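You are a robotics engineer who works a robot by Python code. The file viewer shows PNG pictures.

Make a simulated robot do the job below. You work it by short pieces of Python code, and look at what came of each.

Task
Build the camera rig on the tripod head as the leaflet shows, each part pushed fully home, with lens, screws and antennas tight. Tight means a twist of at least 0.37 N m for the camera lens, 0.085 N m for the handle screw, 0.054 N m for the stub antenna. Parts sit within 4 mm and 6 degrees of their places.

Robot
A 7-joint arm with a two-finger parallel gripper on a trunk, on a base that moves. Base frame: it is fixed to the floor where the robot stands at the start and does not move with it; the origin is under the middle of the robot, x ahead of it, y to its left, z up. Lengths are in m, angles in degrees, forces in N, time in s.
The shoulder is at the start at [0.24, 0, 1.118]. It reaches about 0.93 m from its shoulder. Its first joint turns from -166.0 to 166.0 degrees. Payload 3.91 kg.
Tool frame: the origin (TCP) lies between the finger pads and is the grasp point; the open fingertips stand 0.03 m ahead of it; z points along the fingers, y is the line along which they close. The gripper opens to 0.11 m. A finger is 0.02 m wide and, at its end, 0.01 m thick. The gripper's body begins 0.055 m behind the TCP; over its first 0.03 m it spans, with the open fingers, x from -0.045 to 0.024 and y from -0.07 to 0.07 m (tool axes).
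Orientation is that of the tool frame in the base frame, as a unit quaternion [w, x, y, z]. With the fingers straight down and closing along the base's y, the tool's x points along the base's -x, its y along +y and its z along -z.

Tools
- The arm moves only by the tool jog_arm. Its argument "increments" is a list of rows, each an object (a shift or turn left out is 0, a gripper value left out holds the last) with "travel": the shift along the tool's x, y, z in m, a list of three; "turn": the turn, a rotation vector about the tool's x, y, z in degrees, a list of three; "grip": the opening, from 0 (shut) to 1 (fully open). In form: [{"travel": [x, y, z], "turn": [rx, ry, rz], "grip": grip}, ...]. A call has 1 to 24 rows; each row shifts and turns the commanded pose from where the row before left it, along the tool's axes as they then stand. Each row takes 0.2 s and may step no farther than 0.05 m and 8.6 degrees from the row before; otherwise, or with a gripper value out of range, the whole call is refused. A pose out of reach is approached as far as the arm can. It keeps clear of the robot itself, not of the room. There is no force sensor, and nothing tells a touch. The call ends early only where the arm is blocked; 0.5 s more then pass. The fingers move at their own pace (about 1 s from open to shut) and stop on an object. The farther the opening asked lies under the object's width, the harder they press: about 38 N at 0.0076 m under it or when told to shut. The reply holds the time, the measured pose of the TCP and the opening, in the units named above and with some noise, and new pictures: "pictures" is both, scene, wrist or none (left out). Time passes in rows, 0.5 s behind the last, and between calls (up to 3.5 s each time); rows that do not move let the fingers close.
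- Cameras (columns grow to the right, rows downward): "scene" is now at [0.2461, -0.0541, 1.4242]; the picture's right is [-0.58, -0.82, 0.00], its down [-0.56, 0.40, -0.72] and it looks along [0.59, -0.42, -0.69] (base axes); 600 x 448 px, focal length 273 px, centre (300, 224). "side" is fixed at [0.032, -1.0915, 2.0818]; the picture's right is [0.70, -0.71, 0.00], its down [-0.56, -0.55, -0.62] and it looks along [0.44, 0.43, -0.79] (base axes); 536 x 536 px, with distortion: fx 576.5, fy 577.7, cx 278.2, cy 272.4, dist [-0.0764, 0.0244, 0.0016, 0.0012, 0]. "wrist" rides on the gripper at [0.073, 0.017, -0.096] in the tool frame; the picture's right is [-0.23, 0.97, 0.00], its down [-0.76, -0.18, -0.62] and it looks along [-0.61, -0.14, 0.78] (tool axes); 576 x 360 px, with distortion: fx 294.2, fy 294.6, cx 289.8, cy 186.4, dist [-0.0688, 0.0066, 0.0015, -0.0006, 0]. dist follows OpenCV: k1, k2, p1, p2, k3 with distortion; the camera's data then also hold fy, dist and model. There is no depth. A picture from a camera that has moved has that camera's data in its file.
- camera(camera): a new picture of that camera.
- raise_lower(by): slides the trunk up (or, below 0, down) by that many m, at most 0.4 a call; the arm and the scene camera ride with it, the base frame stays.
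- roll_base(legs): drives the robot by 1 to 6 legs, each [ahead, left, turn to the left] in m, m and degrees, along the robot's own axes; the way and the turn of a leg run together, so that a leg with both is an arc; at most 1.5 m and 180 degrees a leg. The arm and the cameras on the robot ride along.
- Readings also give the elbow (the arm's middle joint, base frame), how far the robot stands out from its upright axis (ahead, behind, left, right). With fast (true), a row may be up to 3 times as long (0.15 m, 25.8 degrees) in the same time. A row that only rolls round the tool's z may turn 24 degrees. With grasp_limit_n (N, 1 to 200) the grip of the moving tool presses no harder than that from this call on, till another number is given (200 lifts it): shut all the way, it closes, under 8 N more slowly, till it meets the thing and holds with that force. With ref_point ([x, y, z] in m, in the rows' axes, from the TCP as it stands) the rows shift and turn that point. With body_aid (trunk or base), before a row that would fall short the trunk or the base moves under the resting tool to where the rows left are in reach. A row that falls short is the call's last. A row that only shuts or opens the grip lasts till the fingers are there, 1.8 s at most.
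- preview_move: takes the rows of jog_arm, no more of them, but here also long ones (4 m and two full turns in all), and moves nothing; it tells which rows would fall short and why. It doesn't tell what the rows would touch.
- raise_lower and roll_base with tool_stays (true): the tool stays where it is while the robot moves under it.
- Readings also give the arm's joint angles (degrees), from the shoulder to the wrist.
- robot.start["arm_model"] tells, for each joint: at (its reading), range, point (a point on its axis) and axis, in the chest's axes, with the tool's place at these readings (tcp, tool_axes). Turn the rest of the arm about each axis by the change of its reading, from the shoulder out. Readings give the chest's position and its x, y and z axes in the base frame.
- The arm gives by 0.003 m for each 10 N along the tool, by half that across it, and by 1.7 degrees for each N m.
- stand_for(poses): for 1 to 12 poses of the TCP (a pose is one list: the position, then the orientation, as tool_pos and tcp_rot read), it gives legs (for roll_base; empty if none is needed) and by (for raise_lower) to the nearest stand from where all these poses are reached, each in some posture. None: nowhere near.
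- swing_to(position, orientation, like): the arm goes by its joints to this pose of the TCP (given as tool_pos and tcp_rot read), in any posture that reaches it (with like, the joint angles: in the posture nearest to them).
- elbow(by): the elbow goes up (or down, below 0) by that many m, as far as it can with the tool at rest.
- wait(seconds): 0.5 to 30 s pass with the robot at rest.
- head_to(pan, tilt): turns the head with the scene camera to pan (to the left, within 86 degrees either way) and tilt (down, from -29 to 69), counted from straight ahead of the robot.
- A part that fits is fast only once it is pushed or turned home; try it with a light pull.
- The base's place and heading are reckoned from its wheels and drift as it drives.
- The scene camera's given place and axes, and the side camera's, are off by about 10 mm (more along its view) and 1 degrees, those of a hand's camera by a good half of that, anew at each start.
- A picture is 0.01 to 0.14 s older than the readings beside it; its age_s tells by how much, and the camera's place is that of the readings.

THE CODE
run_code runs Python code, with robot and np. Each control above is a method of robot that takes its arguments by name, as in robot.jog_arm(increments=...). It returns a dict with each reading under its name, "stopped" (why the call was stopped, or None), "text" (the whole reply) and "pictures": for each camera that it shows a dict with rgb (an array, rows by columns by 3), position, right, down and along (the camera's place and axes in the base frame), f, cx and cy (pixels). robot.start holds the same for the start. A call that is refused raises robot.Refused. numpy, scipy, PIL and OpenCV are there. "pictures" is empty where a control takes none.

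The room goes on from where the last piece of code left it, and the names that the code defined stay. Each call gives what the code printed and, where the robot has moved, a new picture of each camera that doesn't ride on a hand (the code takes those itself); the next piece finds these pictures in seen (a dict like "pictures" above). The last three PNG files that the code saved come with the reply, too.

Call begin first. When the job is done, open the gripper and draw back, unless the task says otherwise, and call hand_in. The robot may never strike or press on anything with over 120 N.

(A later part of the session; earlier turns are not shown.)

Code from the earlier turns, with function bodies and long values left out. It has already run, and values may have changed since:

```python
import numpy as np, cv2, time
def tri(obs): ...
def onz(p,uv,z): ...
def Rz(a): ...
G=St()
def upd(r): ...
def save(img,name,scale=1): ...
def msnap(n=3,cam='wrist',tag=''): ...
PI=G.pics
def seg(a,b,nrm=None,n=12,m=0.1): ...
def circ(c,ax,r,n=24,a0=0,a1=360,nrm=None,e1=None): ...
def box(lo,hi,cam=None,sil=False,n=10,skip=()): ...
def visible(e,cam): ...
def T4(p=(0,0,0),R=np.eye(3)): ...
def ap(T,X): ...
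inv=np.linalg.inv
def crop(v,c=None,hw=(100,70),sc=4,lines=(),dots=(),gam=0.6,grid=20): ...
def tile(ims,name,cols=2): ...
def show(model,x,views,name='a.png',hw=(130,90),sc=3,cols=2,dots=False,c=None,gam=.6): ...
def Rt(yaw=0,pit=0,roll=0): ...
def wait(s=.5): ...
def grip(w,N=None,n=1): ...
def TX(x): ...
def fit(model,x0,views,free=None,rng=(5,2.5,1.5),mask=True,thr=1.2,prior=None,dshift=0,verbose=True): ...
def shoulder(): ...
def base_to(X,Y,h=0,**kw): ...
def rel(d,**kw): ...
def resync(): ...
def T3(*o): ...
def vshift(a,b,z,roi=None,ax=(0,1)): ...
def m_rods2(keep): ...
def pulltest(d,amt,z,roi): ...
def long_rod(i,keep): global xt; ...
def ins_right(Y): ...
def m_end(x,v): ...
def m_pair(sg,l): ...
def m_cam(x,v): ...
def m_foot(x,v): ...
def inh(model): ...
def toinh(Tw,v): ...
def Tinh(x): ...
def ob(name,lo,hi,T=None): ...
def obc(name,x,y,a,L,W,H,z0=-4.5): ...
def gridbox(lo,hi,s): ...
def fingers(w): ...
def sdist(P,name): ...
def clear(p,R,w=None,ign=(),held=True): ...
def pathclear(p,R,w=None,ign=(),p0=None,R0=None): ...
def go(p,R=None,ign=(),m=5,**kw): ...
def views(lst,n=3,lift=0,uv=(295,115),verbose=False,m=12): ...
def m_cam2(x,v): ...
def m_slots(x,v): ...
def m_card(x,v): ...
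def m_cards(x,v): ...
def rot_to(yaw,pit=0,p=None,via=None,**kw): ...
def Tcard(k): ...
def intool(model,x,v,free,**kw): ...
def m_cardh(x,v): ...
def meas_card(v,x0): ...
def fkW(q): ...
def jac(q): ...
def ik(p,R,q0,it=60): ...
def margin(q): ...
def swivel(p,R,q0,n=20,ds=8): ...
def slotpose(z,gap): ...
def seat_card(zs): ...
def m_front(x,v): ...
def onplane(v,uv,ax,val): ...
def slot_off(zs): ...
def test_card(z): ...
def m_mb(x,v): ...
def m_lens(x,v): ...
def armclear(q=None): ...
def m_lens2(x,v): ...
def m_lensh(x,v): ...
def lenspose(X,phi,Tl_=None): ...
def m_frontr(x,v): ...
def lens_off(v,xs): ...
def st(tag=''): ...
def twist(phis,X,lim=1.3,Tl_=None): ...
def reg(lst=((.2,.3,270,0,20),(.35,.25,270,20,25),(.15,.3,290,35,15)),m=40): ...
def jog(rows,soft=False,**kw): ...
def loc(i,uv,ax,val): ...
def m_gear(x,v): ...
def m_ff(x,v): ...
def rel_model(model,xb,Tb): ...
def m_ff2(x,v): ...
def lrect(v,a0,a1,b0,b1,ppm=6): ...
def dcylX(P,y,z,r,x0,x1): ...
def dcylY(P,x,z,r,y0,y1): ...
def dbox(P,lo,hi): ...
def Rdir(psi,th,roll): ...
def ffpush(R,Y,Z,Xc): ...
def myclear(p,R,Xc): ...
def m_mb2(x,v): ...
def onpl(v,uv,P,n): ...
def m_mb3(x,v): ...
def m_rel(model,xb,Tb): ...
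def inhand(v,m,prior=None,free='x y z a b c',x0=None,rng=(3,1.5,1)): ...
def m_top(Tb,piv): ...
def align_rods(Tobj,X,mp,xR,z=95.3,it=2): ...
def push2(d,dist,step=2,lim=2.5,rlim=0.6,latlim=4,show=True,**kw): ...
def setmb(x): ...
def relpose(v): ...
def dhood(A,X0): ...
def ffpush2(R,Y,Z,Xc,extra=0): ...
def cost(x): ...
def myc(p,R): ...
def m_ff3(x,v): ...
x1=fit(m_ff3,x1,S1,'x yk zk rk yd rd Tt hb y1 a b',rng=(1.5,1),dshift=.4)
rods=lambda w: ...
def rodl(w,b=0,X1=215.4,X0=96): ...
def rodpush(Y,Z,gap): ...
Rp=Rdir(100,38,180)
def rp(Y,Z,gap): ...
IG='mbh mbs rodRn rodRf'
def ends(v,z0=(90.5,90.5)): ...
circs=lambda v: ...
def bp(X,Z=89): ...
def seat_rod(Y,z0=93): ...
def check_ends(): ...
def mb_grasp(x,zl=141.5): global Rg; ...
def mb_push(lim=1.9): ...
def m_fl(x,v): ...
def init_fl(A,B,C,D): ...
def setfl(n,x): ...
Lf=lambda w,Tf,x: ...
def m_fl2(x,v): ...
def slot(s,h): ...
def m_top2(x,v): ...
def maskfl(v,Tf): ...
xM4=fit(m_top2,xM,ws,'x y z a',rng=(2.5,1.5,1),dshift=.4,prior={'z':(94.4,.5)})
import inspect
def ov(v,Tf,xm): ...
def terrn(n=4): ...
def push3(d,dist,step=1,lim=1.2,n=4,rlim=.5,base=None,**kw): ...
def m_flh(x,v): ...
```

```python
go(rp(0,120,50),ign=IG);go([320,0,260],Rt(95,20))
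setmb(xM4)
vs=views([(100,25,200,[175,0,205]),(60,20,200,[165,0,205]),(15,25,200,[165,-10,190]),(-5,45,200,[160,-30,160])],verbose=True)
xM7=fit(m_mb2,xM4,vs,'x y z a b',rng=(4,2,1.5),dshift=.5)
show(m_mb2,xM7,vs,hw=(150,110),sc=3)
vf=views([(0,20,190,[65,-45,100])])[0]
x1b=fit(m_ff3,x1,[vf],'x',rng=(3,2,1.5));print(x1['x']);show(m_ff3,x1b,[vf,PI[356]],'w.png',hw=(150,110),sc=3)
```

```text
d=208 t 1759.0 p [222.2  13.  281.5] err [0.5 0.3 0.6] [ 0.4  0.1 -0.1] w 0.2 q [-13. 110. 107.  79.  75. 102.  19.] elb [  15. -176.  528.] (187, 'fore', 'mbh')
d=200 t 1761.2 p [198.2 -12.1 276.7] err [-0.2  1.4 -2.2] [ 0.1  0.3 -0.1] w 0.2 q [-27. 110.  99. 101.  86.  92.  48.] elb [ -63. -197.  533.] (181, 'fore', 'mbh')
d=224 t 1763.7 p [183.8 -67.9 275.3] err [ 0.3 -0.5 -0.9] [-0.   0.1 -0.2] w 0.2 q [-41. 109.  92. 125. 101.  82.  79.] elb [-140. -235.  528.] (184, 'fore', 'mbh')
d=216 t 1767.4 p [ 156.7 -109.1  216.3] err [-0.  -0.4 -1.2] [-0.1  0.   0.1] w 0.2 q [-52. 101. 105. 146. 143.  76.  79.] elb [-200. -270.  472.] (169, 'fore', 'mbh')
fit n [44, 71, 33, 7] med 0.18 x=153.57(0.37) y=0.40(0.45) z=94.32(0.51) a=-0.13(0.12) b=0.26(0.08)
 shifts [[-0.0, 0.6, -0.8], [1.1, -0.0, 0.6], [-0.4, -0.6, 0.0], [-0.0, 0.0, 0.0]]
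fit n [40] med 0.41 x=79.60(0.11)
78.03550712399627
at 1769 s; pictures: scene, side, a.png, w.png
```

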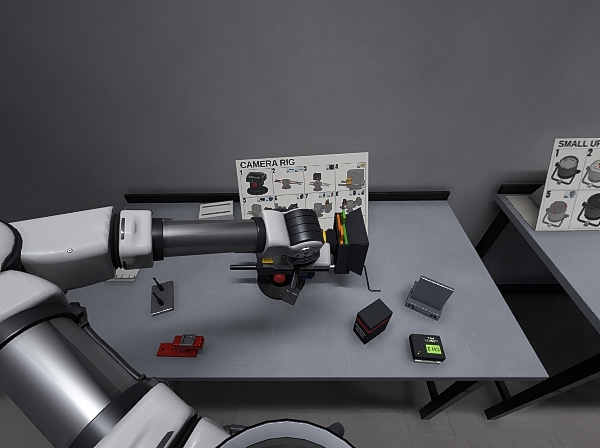

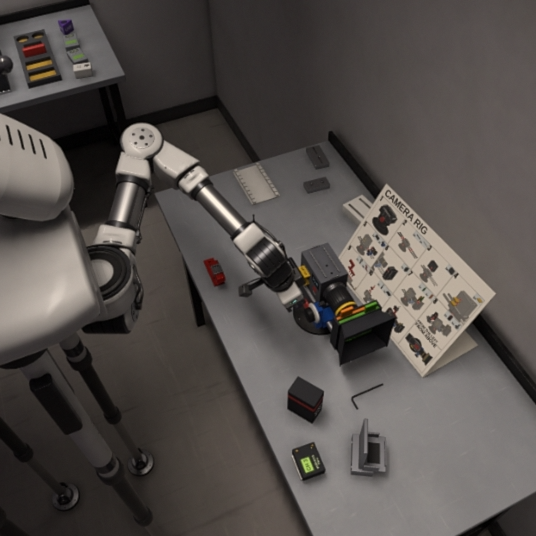

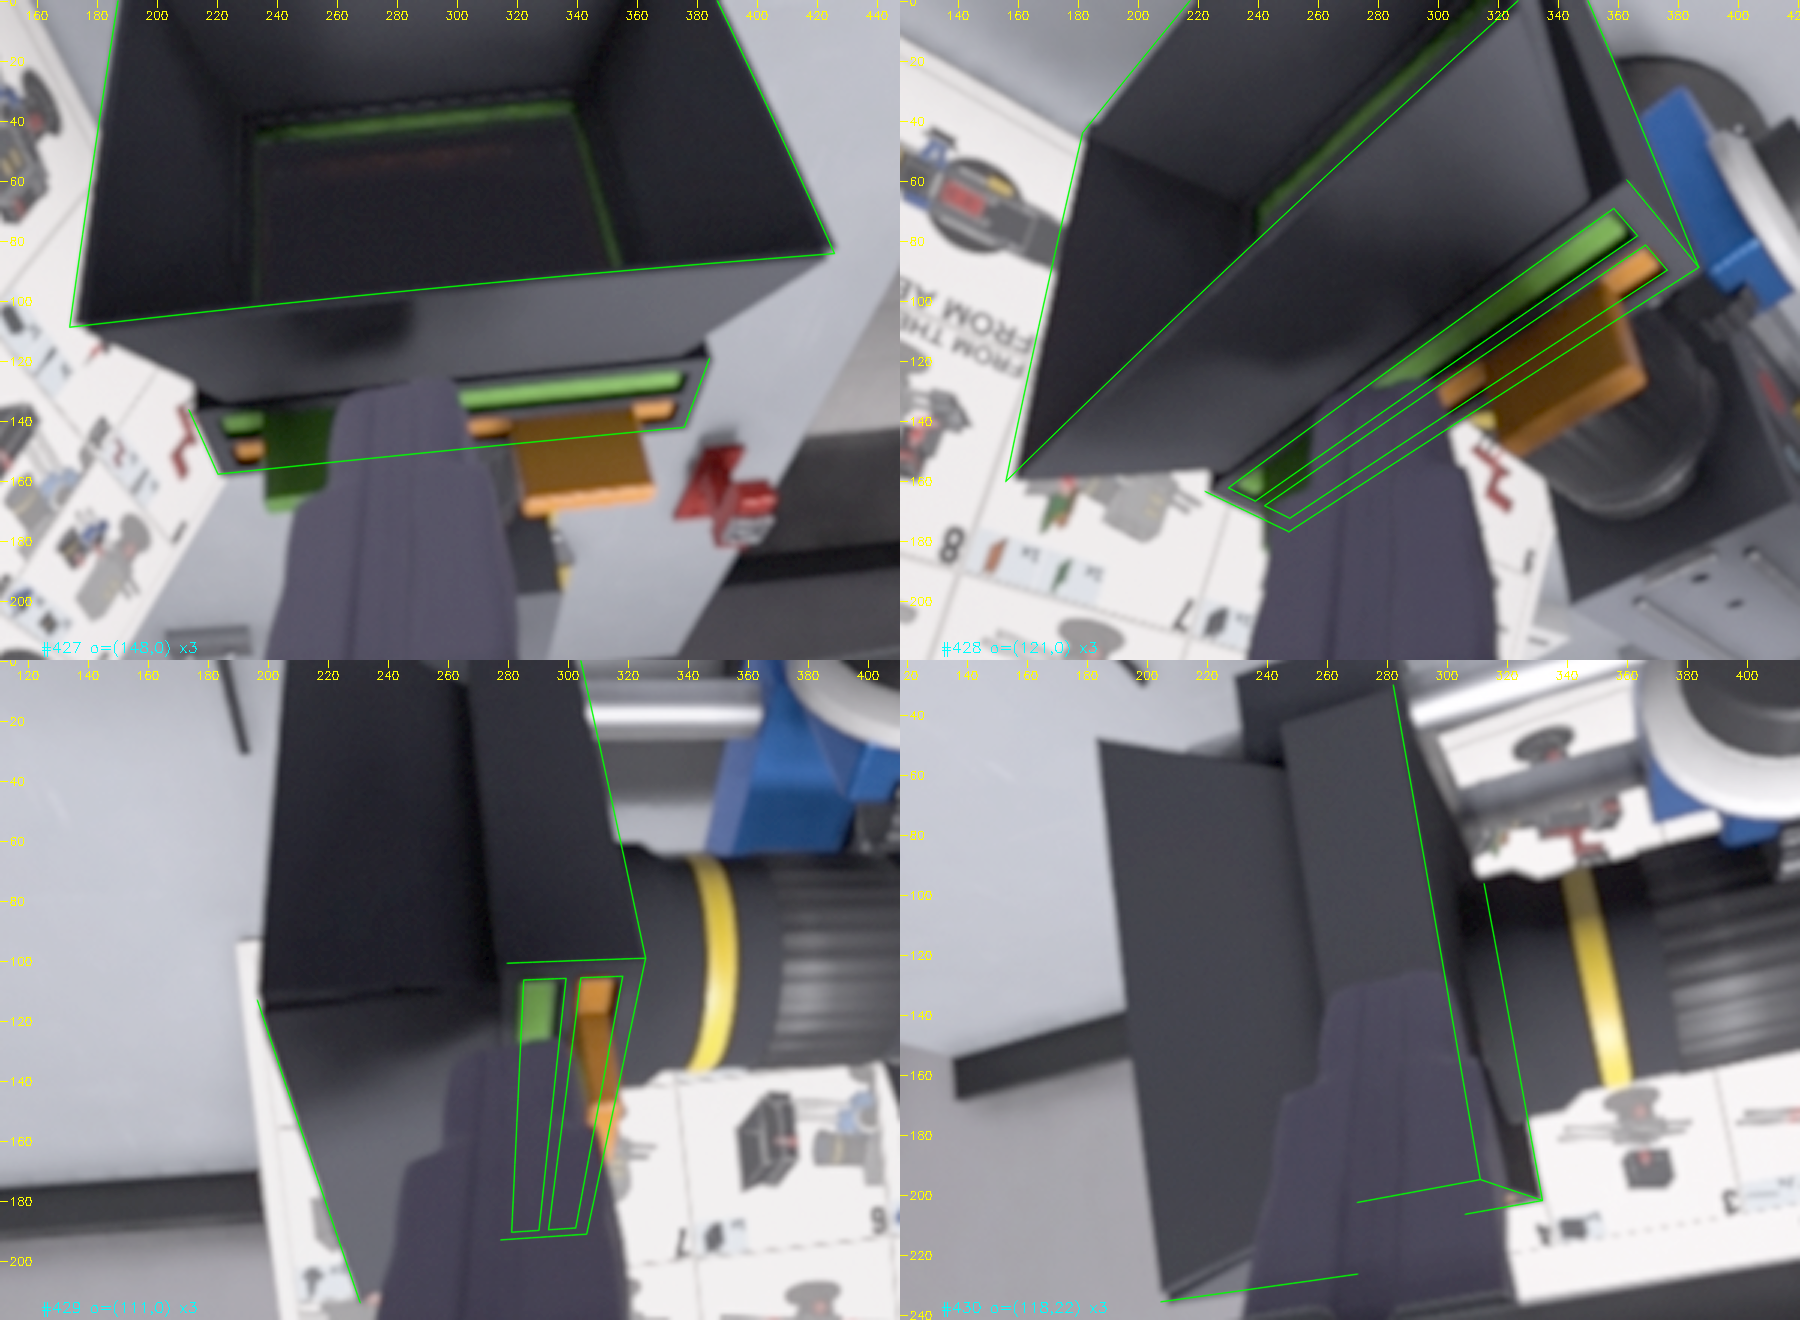

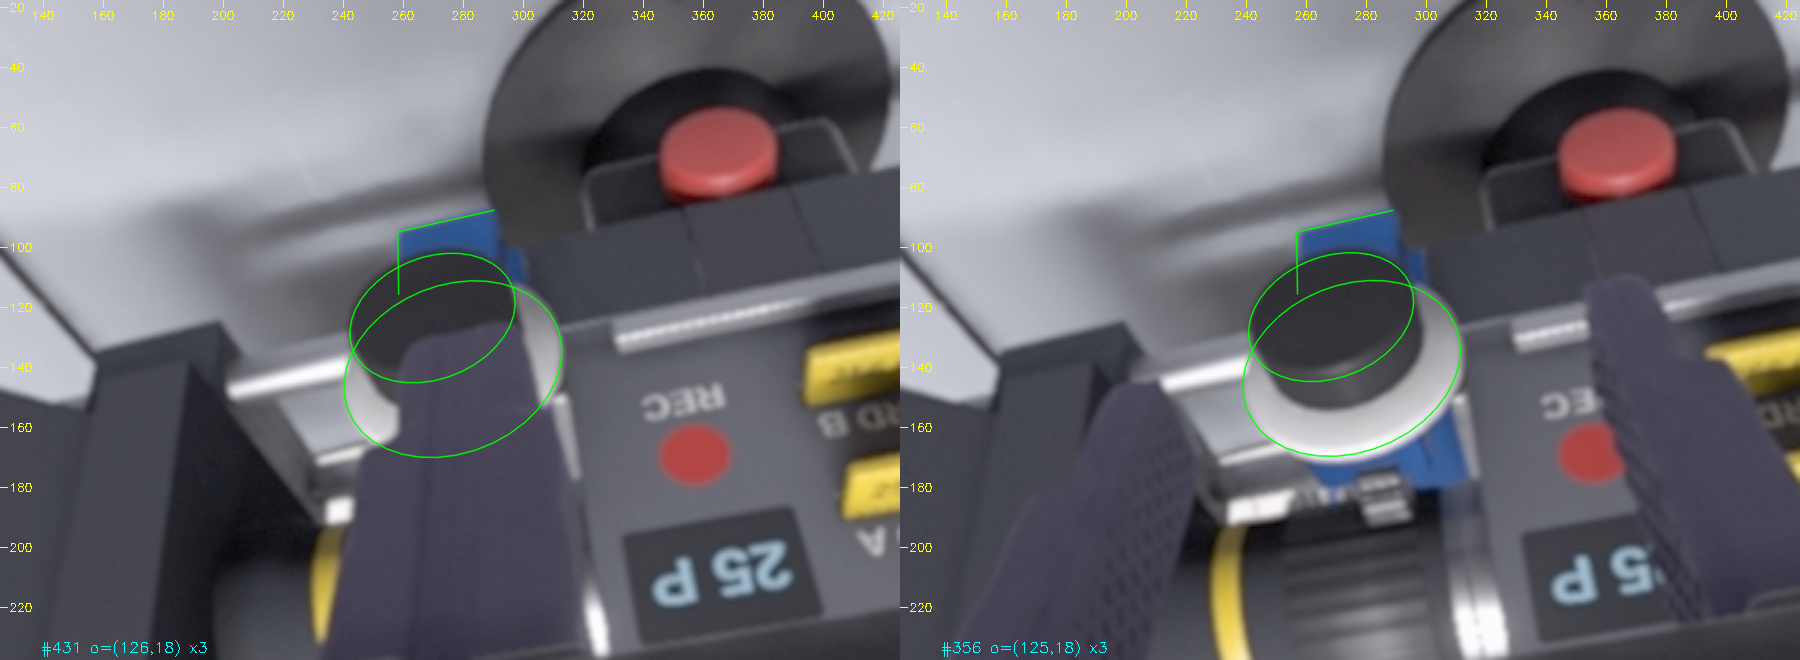

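```python
grip(110)
ims=[lrect(PI[8],.74,1.0,.36,.68,8)] 
print(ims[0].shape)
save(ims[0],'a.png')
go([150,-120,300],Rt(20,15));go([330,-120,280],Rt(30,10))
Tb=[408,-75,50]
vb=views([(60,10,220,Tb),(100,15,220,Tb),(150,15,220,Tb),(190,20,220,Tb),(240,20,220,Tb)],verbose=True)
tile([crop(v,(295,125),(150,125),3) for v in vb[:4]],'w.png')
```

```text
(760, 873, 3)
d=220 t 1776.1 p [439.1 -91.3 144.2] err [ 0.3 -2.2 -1.3] [ 0.  -0.  -0.1] w 109.9 q [  4.  94. 105.  84.  90.  84.  32.] elb [ 123. -159.  430.] (123, 'fore', 'mbh')
d=244 t 1779.6 p [464.4 -63.7 159.6] err [ 0.5 -0.  -1.1] [-0.   0.1 -0.2] w 109.9 q [ 14.  93. 104.  62.  82.  94.   4.] elb [ 185. -176.  424.] (137, 'fore', 'mbh')
d=220 t 1782.2 p [425.1 -36.6 143.3] err [-0.9  0.4  0.9] [-0.1  0.2  0. ] w 109.9 q [  8.  90. 103.  60.  74.  91. -36.] elb [ 143. -163.  406.] (96, 'fore', 'mbh')
d=220 t 1784.4 p [396.7 -27.6 138.4] err [ 0.6 -0.9  0.1] [ 0.3  0.  -0.2] w 109.9 q [ -1.  88. 101.  63.  67.  86. -70.] elb [  89. -155.  397.] (72, 'fore', 'mbh')
no room 240 20 [(np.float64(7.2), 'wcam', 'mbh'), (np.float64(21.1), 'wcam', 'fgt'), (np.float64(23.8), 'palm', 'mbh')]
at 1784 s; pictures: scene, side, a.png, w.png
```

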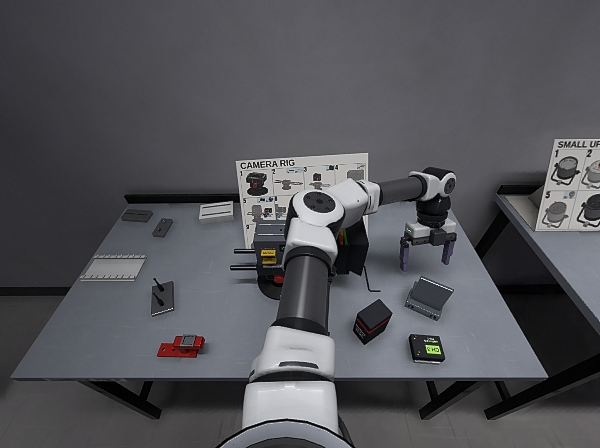

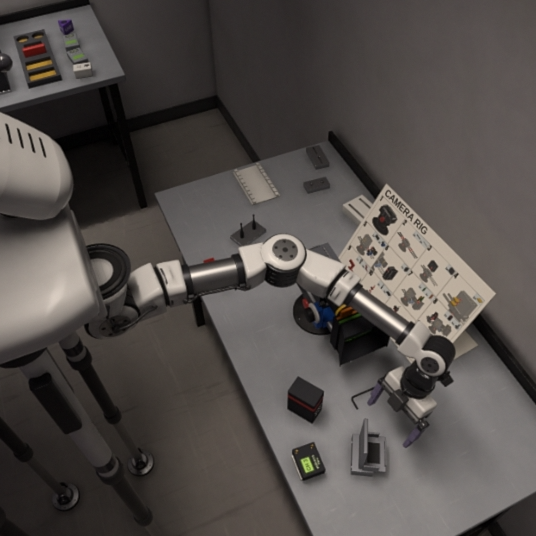

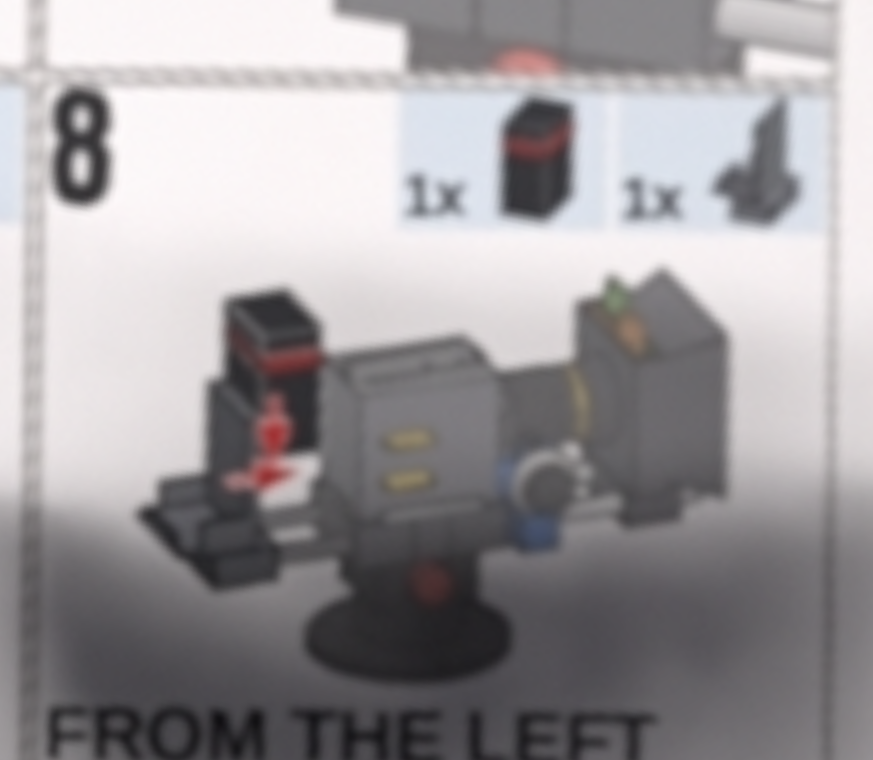

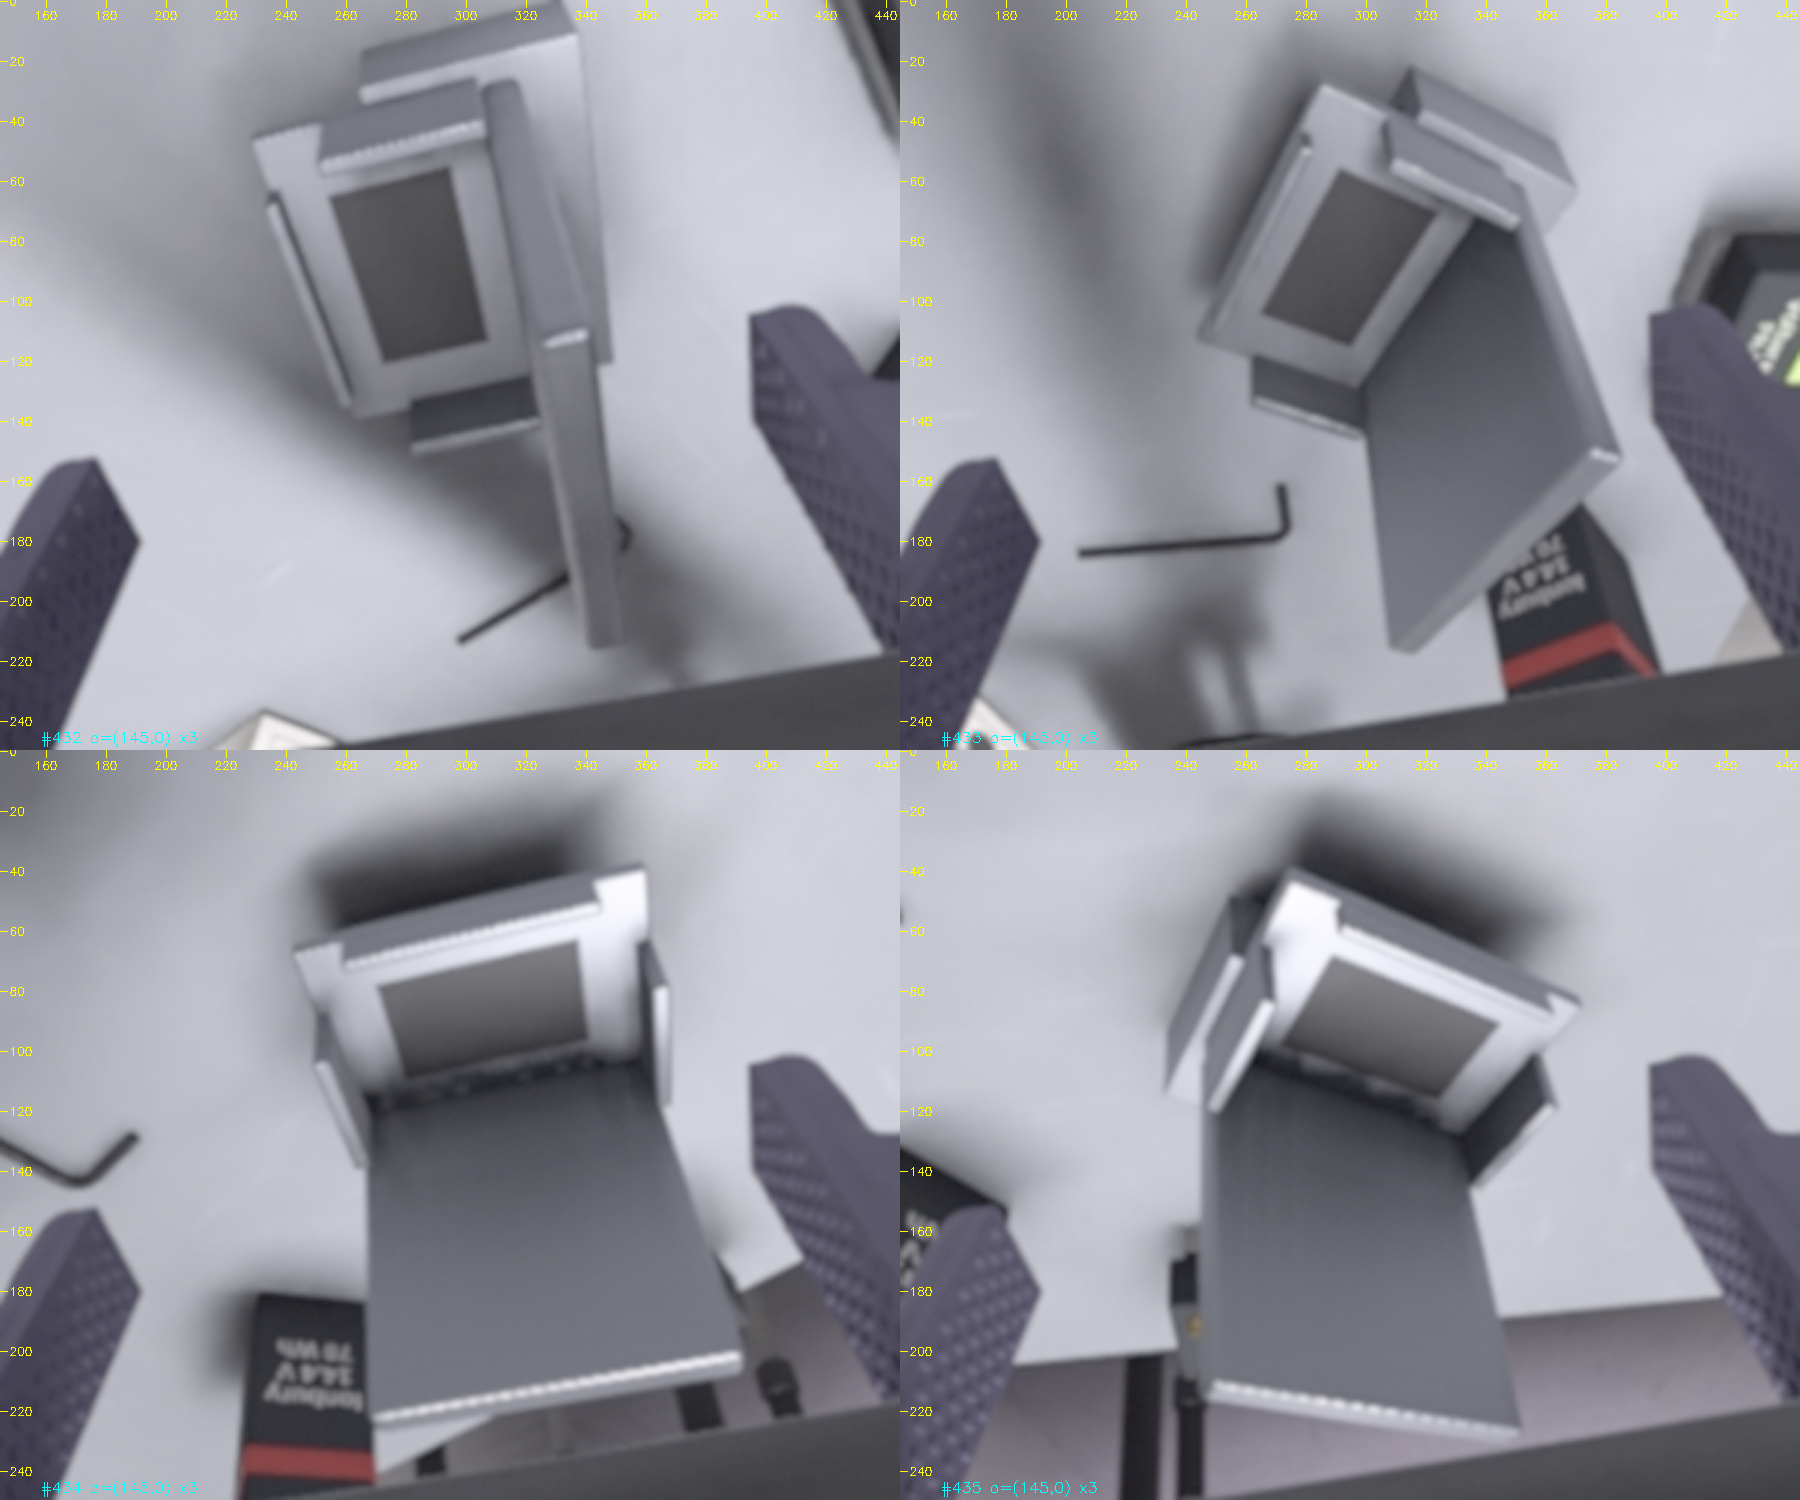

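```python
go([420,-60,220],Rt(150,5));go([420,-100,220],Rt(60,5))
Tb=[400,-105,35]
vb+=views([(20,25,230,Tb),(-30,25,230,Tb),(-30,45,230,Tb),(-55,40,230,Tb)],verbose=True)
tile([crop(v,(295,125),(150,125),3) for v in vb[4:]],'w.png')
```

```text
d=230 t 1792.1 p [ 423.4 -163.6  125.8] err [-1.1  1.3  0.6] [ 0.  -0.2  0.2] w 109.9 q [  6.  98. 112. 106. 107.  84.  44.] elb [ 131. -163.  452.] (152, 'fore', 'mbh')
d=230 t 1794.8 p [ 369.3 -161.4  124.8] err [-0.4  1.  -0.4] [ 0.2 -0.   0.1] w 109.9 q [-11. 105. 116. 124. 121.  59.  84.] elb [  22. -165.  491.] (139, 'fore', 'mbh')
d=286 t 1797.8 p [ 326.1 -228.6  116.6] err [-0.2  0.1 -0.5] [ 0.1 -0.1 -0.1] w 109.9 q [-12.  99. 127. 143. 160.  80.  60.] elb [  13. -159.  447.] (159, 'fore', 'battery')
d=238 t 1801.4 p [ 325.1 -160.5  108.5] err [ 0.2 -0.6 -0.2] [0.1 0.1 0.2] w 109.9 q [-30.  99. 121. 133. 152.  43. 101.] elb [ -93. -189.  447.] (109, 'fore', 'battery')
at 1801 s; pictures: scene, side, w.png
```

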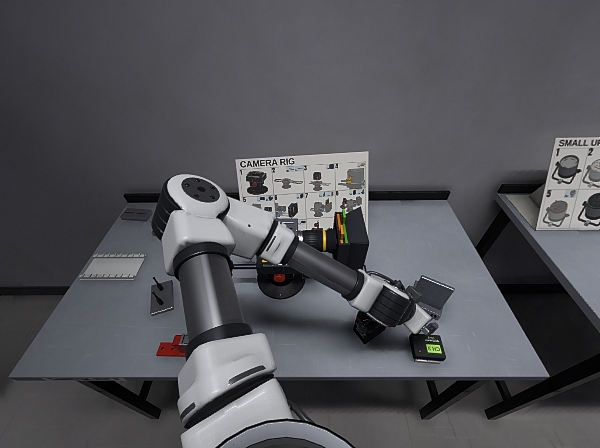

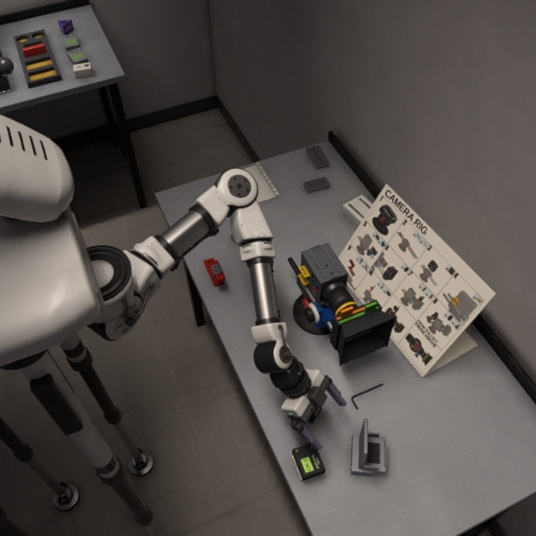

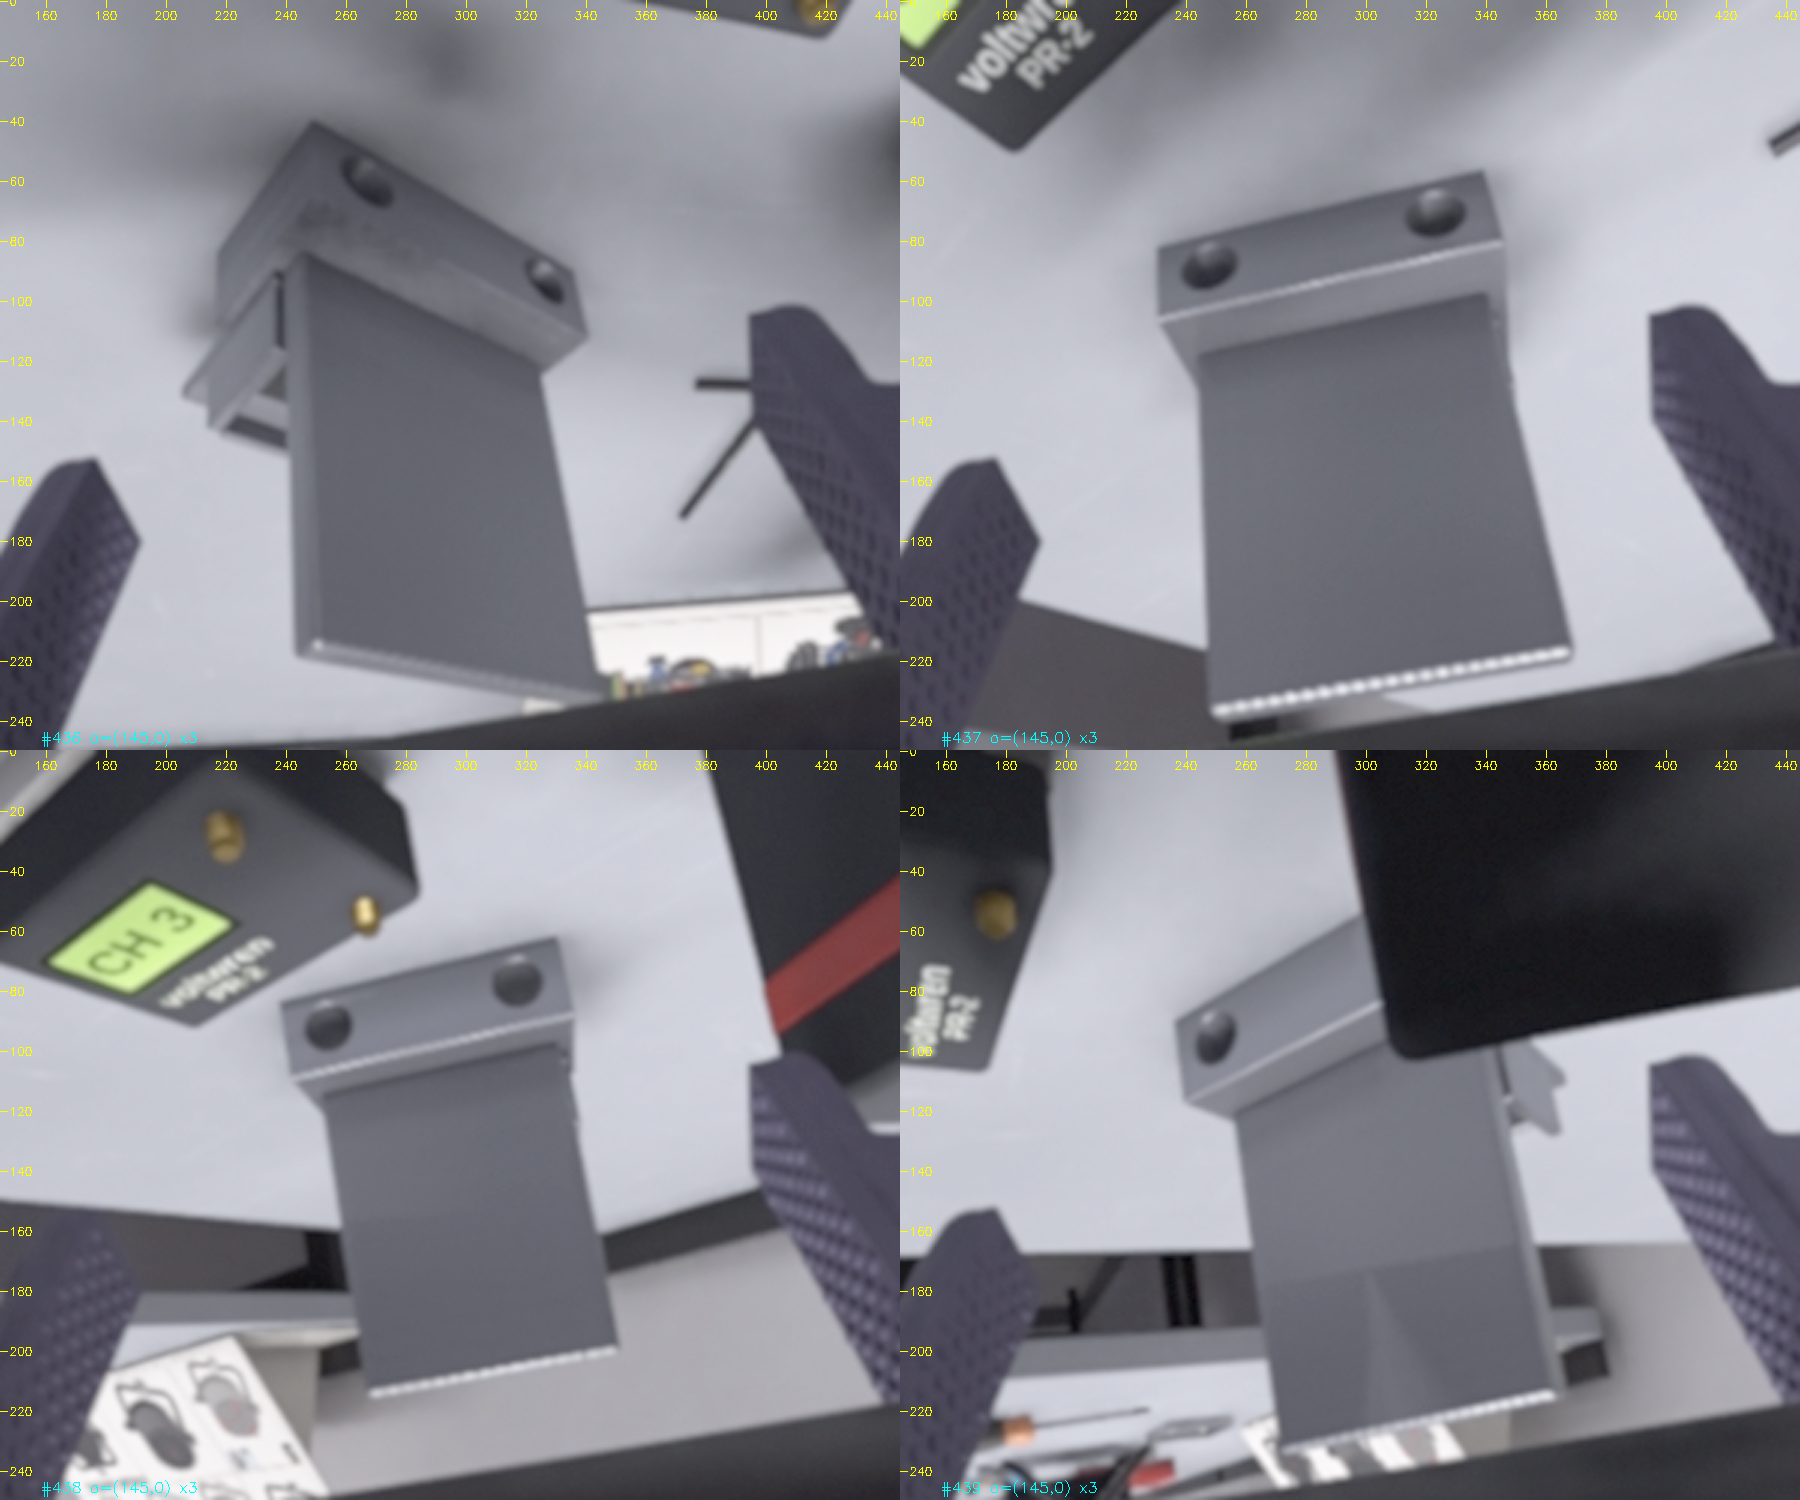

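```python
print(clear(G.p,G.R))
rel([0,0,90],m=5);go([370,-140,240],Rt(0,15))
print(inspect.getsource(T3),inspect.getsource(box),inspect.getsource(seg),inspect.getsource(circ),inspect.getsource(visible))
v=vb[6]
A=[onz(v,u,-4.5) for u in((238.5,83.5),(330.5,62.5))];print(np.round(A,1),np.linalg.norm(A[0]-A[1]))
c0=(A[0]+A[1])/2;d=A[0]-A[1];d/=np.linalg.norm(d);nx=np.array([d[1],-d[0],0]);print(c0,d,nx,np.degrees(np.arctan2(nx[1],nx[0])))
T0=T4(c0,Rz(np.degrees(np.arctan2(nx[1],nx[0]))))
for u in((243.5,110.5),(336.5,87.5),(254.5,92),(317,76.5)): print(ap(inv(T0),onpl(v,u,c0,nx)).round(1))
s_=msnap(3,'scene');tile([crop(s_,(400,310),(70,60),6)],'a.png')
```

```text
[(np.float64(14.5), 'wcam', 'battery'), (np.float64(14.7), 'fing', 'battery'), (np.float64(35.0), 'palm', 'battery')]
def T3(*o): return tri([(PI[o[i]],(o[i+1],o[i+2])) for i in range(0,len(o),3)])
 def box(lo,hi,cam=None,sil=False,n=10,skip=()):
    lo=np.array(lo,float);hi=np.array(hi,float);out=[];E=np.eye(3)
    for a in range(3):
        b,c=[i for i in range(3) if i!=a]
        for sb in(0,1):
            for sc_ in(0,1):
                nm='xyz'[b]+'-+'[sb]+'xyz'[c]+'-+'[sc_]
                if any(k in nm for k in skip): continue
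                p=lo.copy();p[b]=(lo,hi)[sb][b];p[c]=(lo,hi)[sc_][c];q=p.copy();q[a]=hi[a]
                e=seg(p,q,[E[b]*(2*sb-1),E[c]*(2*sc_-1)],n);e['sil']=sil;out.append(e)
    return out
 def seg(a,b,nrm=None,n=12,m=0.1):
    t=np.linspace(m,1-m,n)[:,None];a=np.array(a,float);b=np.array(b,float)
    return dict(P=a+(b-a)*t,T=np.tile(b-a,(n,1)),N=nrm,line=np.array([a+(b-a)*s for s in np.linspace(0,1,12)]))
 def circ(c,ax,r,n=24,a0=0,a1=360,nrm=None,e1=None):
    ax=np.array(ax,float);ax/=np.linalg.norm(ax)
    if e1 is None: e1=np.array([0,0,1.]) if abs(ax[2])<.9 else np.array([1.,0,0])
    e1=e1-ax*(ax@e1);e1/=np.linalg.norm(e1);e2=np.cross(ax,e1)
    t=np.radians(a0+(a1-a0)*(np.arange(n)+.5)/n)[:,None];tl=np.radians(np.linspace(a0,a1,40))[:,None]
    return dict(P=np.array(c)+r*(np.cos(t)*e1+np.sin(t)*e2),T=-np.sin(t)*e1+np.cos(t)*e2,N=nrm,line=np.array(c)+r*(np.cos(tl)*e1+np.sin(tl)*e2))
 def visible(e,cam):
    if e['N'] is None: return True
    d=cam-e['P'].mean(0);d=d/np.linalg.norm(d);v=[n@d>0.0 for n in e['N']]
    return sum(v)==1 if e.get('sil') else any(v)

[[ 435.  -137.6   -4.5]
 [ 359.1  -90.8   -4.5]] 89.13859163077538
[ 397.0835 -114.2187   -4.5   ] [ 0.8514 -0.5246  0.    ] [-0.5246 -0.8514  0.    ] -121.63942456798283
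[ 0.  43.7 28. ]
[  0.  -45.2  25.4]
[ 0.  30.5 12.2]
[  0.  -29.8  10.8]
at 1805 s; pictures: scene, side, a.png
```

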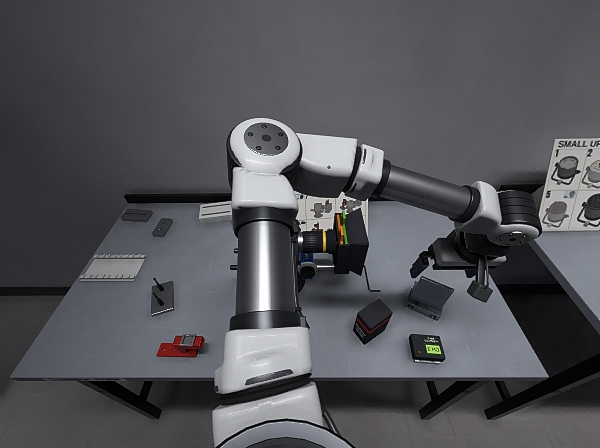

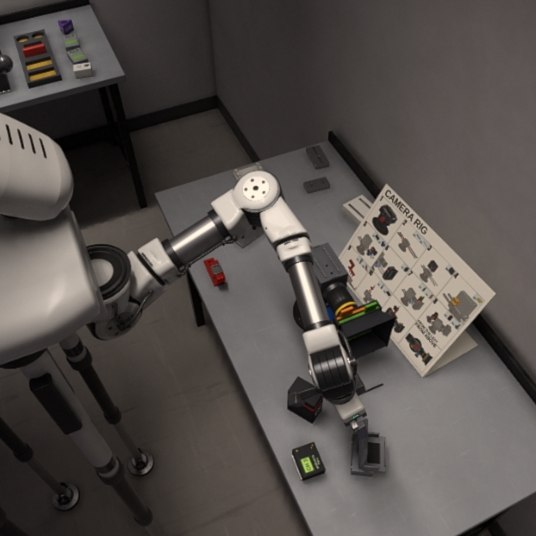

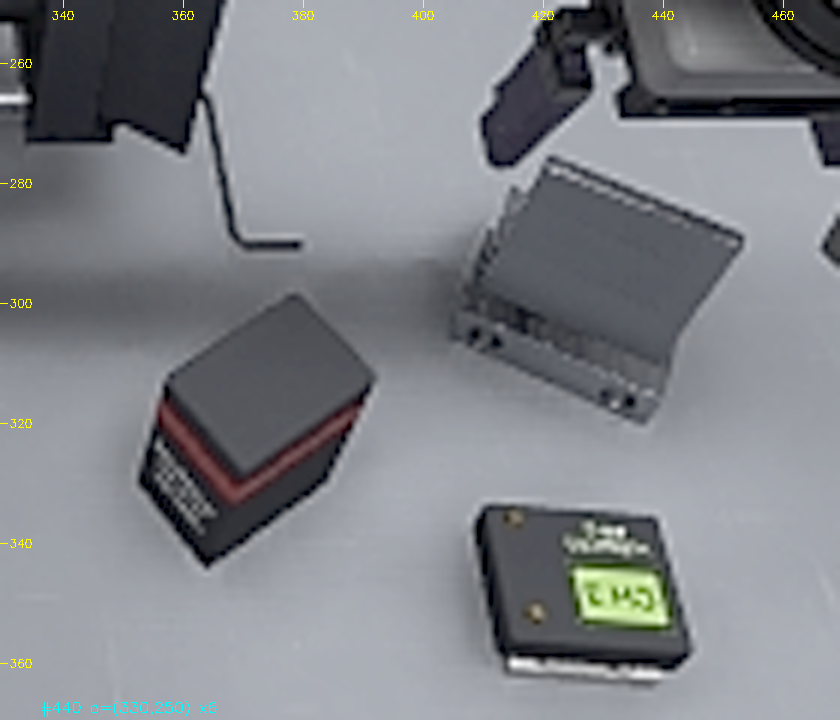

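```python
T0=T4([397.08,-114.2,7.5],Rz(-121.3))
def loc(P): return ap(inv(T0),np.array(P[0] if isinstance(P,tuple) else P)).round(1)
cv=lambda X,Y:(145+X/3,Y/3)
def TP(*o): 
    r=tri([(vb[o[i]],cv(o[i+1],o[i+2])) for i in range(0,len(o),3)]);return r
# points given in tile coordinates of each 900x750 tile
for nm,o in dict(
 floor_rear_R=(0,253,138,1,425,85,2,645,115),
 floor_rear_L=(0,356,415,1,298,335,2,294,200),
 upr_topR_front=(4,318,645,5,312,712,6,370,643),
 upr_topL_front=(5,668,652,6,618,598,7,653,645),
 wall_top_rearR=(0,322,168,1,490,165,2,660,237),
 lip_topR=(0,270,205,1,405,150,2,598,158),
 bridge_rearR_top=(0,362,97,1,512,112,3,337,207),
 upr_base_front_R=(4,305,252,5,298,353,6,323,345),
).items():
    r=TP(*o);print(nm,loc(r),r[1] if isinstance(r,tuple) else '')
```

```text
floor_rear_R [-72.5  40.9  20. ] [0.2828 0.9707 1.0532]
floor_rear_L [-71.5 -41.2  19.8] [0.3069 0.037  0.286 ]
upr_topR_front [-12.4  38.3 115.8] [0.1474 0.3029 0.3738]
upr_topL_front [-12.3 -38.7 115.3] [0.3118 0.3104 0.2963]
wall_top_rearR [-55.8  39.3  41.5] [0.4178 0.6246 0.4933]
lip_topR [-71.5  28.8  30.1] [0.5521 0.5838 0.0867]
bridge_rearR_top [-27.8   3.6 -51.2] [30.3031 14.7985 36.167 ]
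upr_base_front_R [-11.5  38.1  17.2] [0.1409 0.3495 0.2723]
at 1805 s; pictures: none, as the robot has not moved
```

```python
def occl(P,cam,boxes,eps=.4):
    out=np.zeros(len(P),bool)
    for lo,hi in boxes:
        lo=np.array(lo)+eps;hi=np.array(hi)-eps;d=cam-P;d=np.where(abs(d)<1e-9,1e-9,d)
        t1=(lo-P)/d;t2=(hi-P)/d;tn=np.minimum(t1,t2).max(1);tf=np.maximum(t1,t2).min(1)
        out|=(tf>np.maximum(tn,0))&(tn<1)
    return out
def boxmodel(bf,extra=None,x_ref=None,skip=None):
    """bf(x)->list of (lo,hi,skip,n); occlusion computed with x_ref (fixed) so that the point count stays constant"""
    def m(x,v):
        def ef(cam):
            key=(id(m),tuple(sorted(m.ref.items())))
            def edges(xx,cam):
                E=[]
                for lo,hi,sk,n in bf(xx): E+=box(lo,hi,skip=sk,n=n)
                if extra: E+=extra(xx)
                return E
            if v.get('_ok',(None,))[0]!=key:
                cam0=ap(inv(m.T(m.ref,v)),v['position']);B=[(lo,hi) for lo,hi,_,_ in bf(m.ref)]
                v['_ok']=(key,[~occl(e['P'],cam0,B)&visible(e,cam0) for e in edges(m.ref,cam0)])
            out=[]
            for e,k in zip(edges(x,cam),v['_ok'][1]):
                if k.sum()>=1:
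                    P=e['P'][k];out.append(dict(P=P,T=e['T'][k],N=None,line=e['line'] if k.all() else (P if len(P)>1 else np.vstack([P,P]))))
            return out
        return m.T(x,v),ef
    m.T=lambda x,v:TX(x);m.ref=x_ref
    return m
def bf_bp(x):
    B=[([-x['L'],-x['Wb']/2,-x['hb']],[0,x['Wb']/2,x['ht']],(),8),
       ([x['u0'],-x['Wu']/2,x['ht']],[x['u1'],x['Wu']/2,x['H']],(),10),
       ([x['f0'],-x['Wf']/2,x['ht']],[x['u0'],x['Wf']/2,x['zf']],('x+',),8),
       ([x['f0'],-x['Wl']/2,x['zf']],[x['l1'],x['Wl']/2,x['zl']],('z-',),6)]
    for s in(1,-1):
        a,b=sorted((s*x['wi'],s*x['Wf']/2));B.append(([x['w0'],a,x['zf']],[x['w1'],b,x['zw']],(),5))
    return B
ex_bp=lambda x:[circ([0,s*30,0],[1,0,0],x['r'],16,nrm=[np.array([1.,0,0])]) for s in(1,-1)]
xb0=dict(x=397.08,y=-114.2,z=7.5,a=-121.3,L=46,Wb=89,hb=12,ht=15,u0=-20,u1=-12.3,Wu=77,H=115.5,f0=-72,Wf=82,zf=20,Wl=58,l1=-69,zl=30,wi=38,w0=-56,w1=-22,zw=41.5,r=7.8)
m_bp=boxmodel(bf_bp,ex_bp,xb0)
show(m_bp,xb0,[vb[i] for i in(0,1,2,3,4,5)],hw=(100,105),sc=3,cols=3)
```

```text
at 1805 s; pictures: a.png
```

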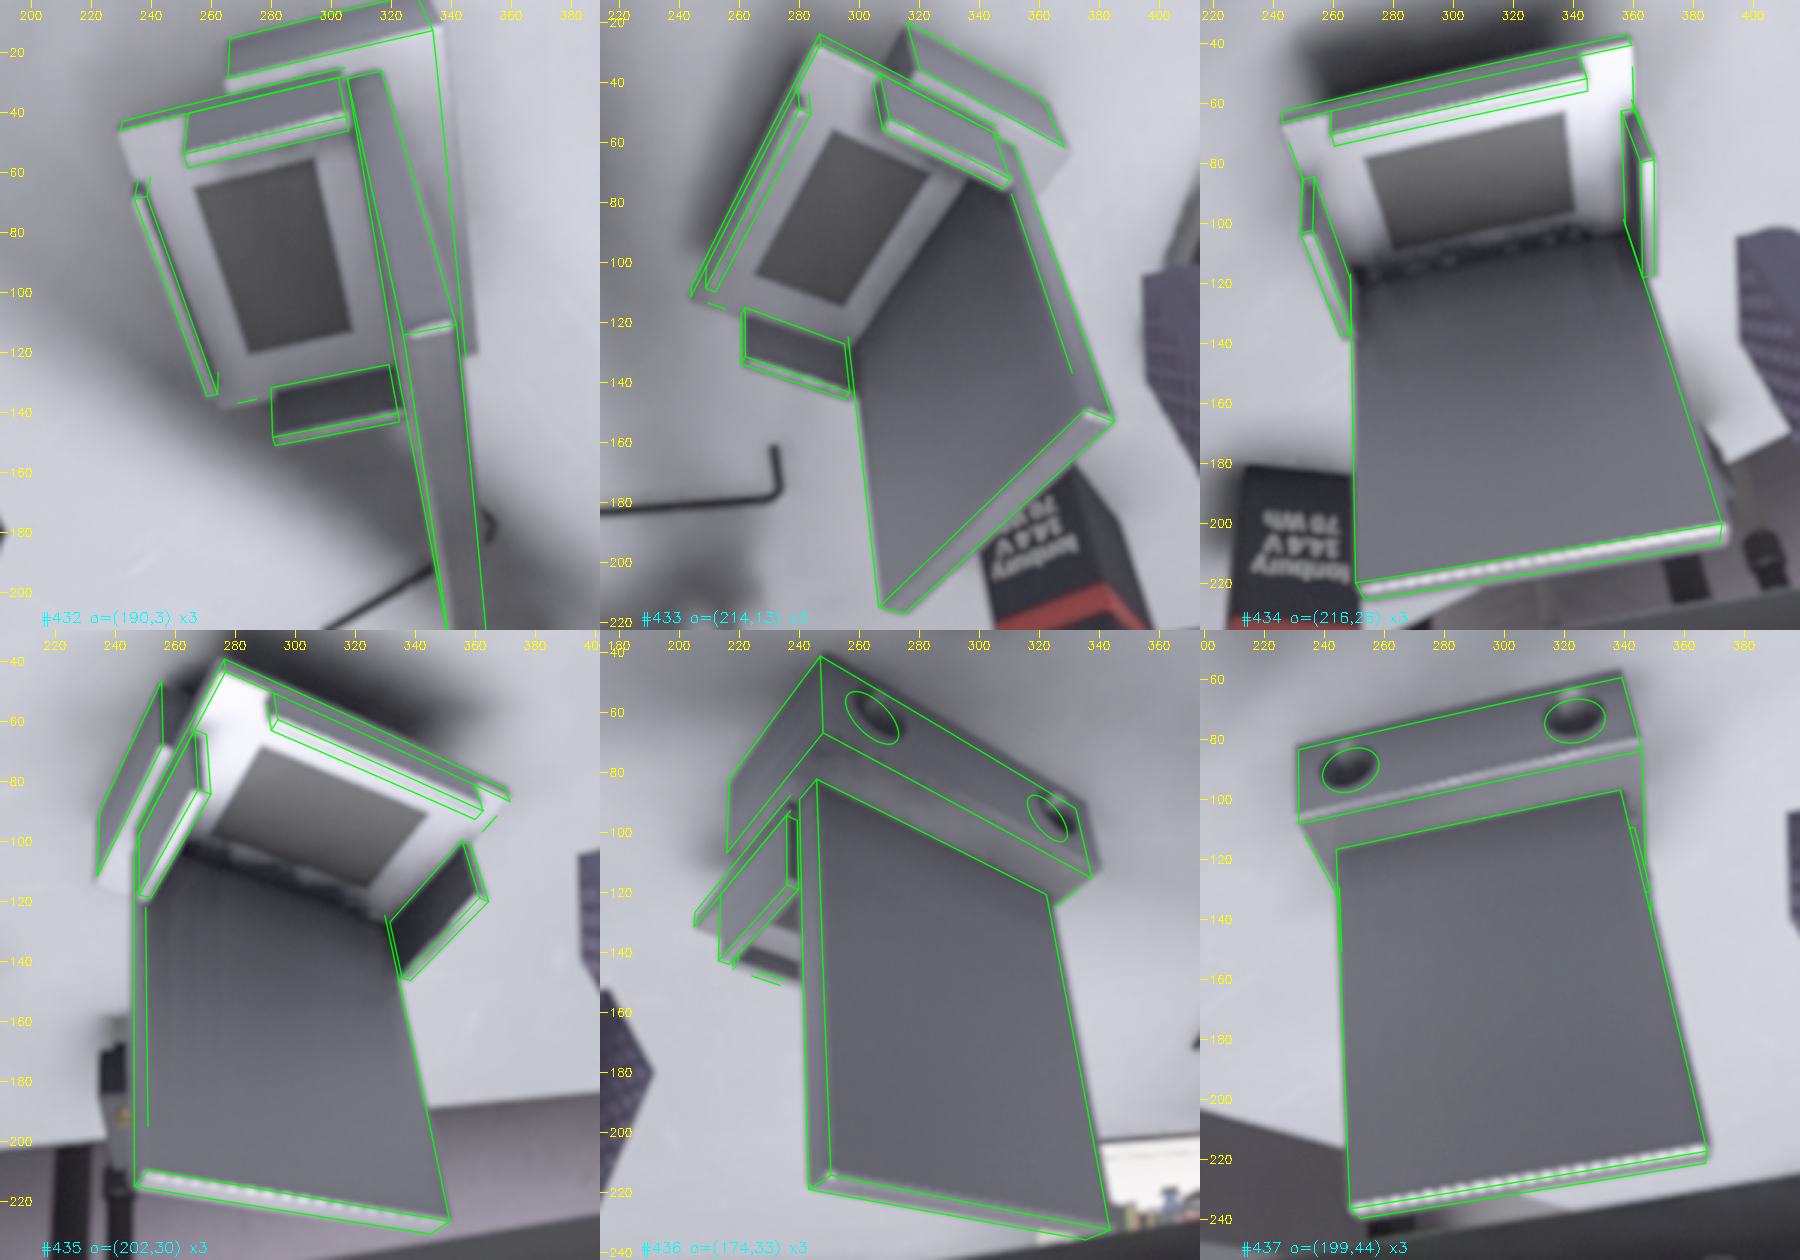

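```python
xb1=fit(m_bp,xb0,vb[:7],None,rng=(3,2,1.5,1.2),dshift=.5,prior={'w1':(-22,1)})
show(m_bp,xb1,[vb[i] for i in(0,1,2,6,4,5)],hw=(100,105),sc=3,cols=3)
```

```text
fit n [234, 249, 210, 246, 215, 121, 168] med 0.27 x=395.88(0.35) y=-117.02(0.25) z=9.39(0.43) a=-120.39(0.04) L=49.43(0.18) Wb=89.34(0.16) hb=12.94(0.16) ht=14.22(0.17) u0=-23.66(0.13) u1=-14.67(0.12) Wu=78.04(0.14) H=113.67(0.23) f0=-75.78(0.16) Wf=83.10(0.15) zf=18.93(0.21) Wl=58.89(0.18) l1=-72.68(0.19) zl=27.60(0.22) wi=37.92(0.09) w0=-58.69(0.14) w1=-23.53(0.12) zw=39.06(0.19) r=7.47(0.07)
 shifts [[-0.5, 0.3, -0.4], [0.2, 0.1, -0.1], [-0.5, 0.2, -0.7], [0.3, -0.3, -0.1], [0.5, 0.1, 0.6], [0.5, -0.0, 0.2], [-1.6, -2.2, 1.8]]
at 1805 s; pictures: a.png
```

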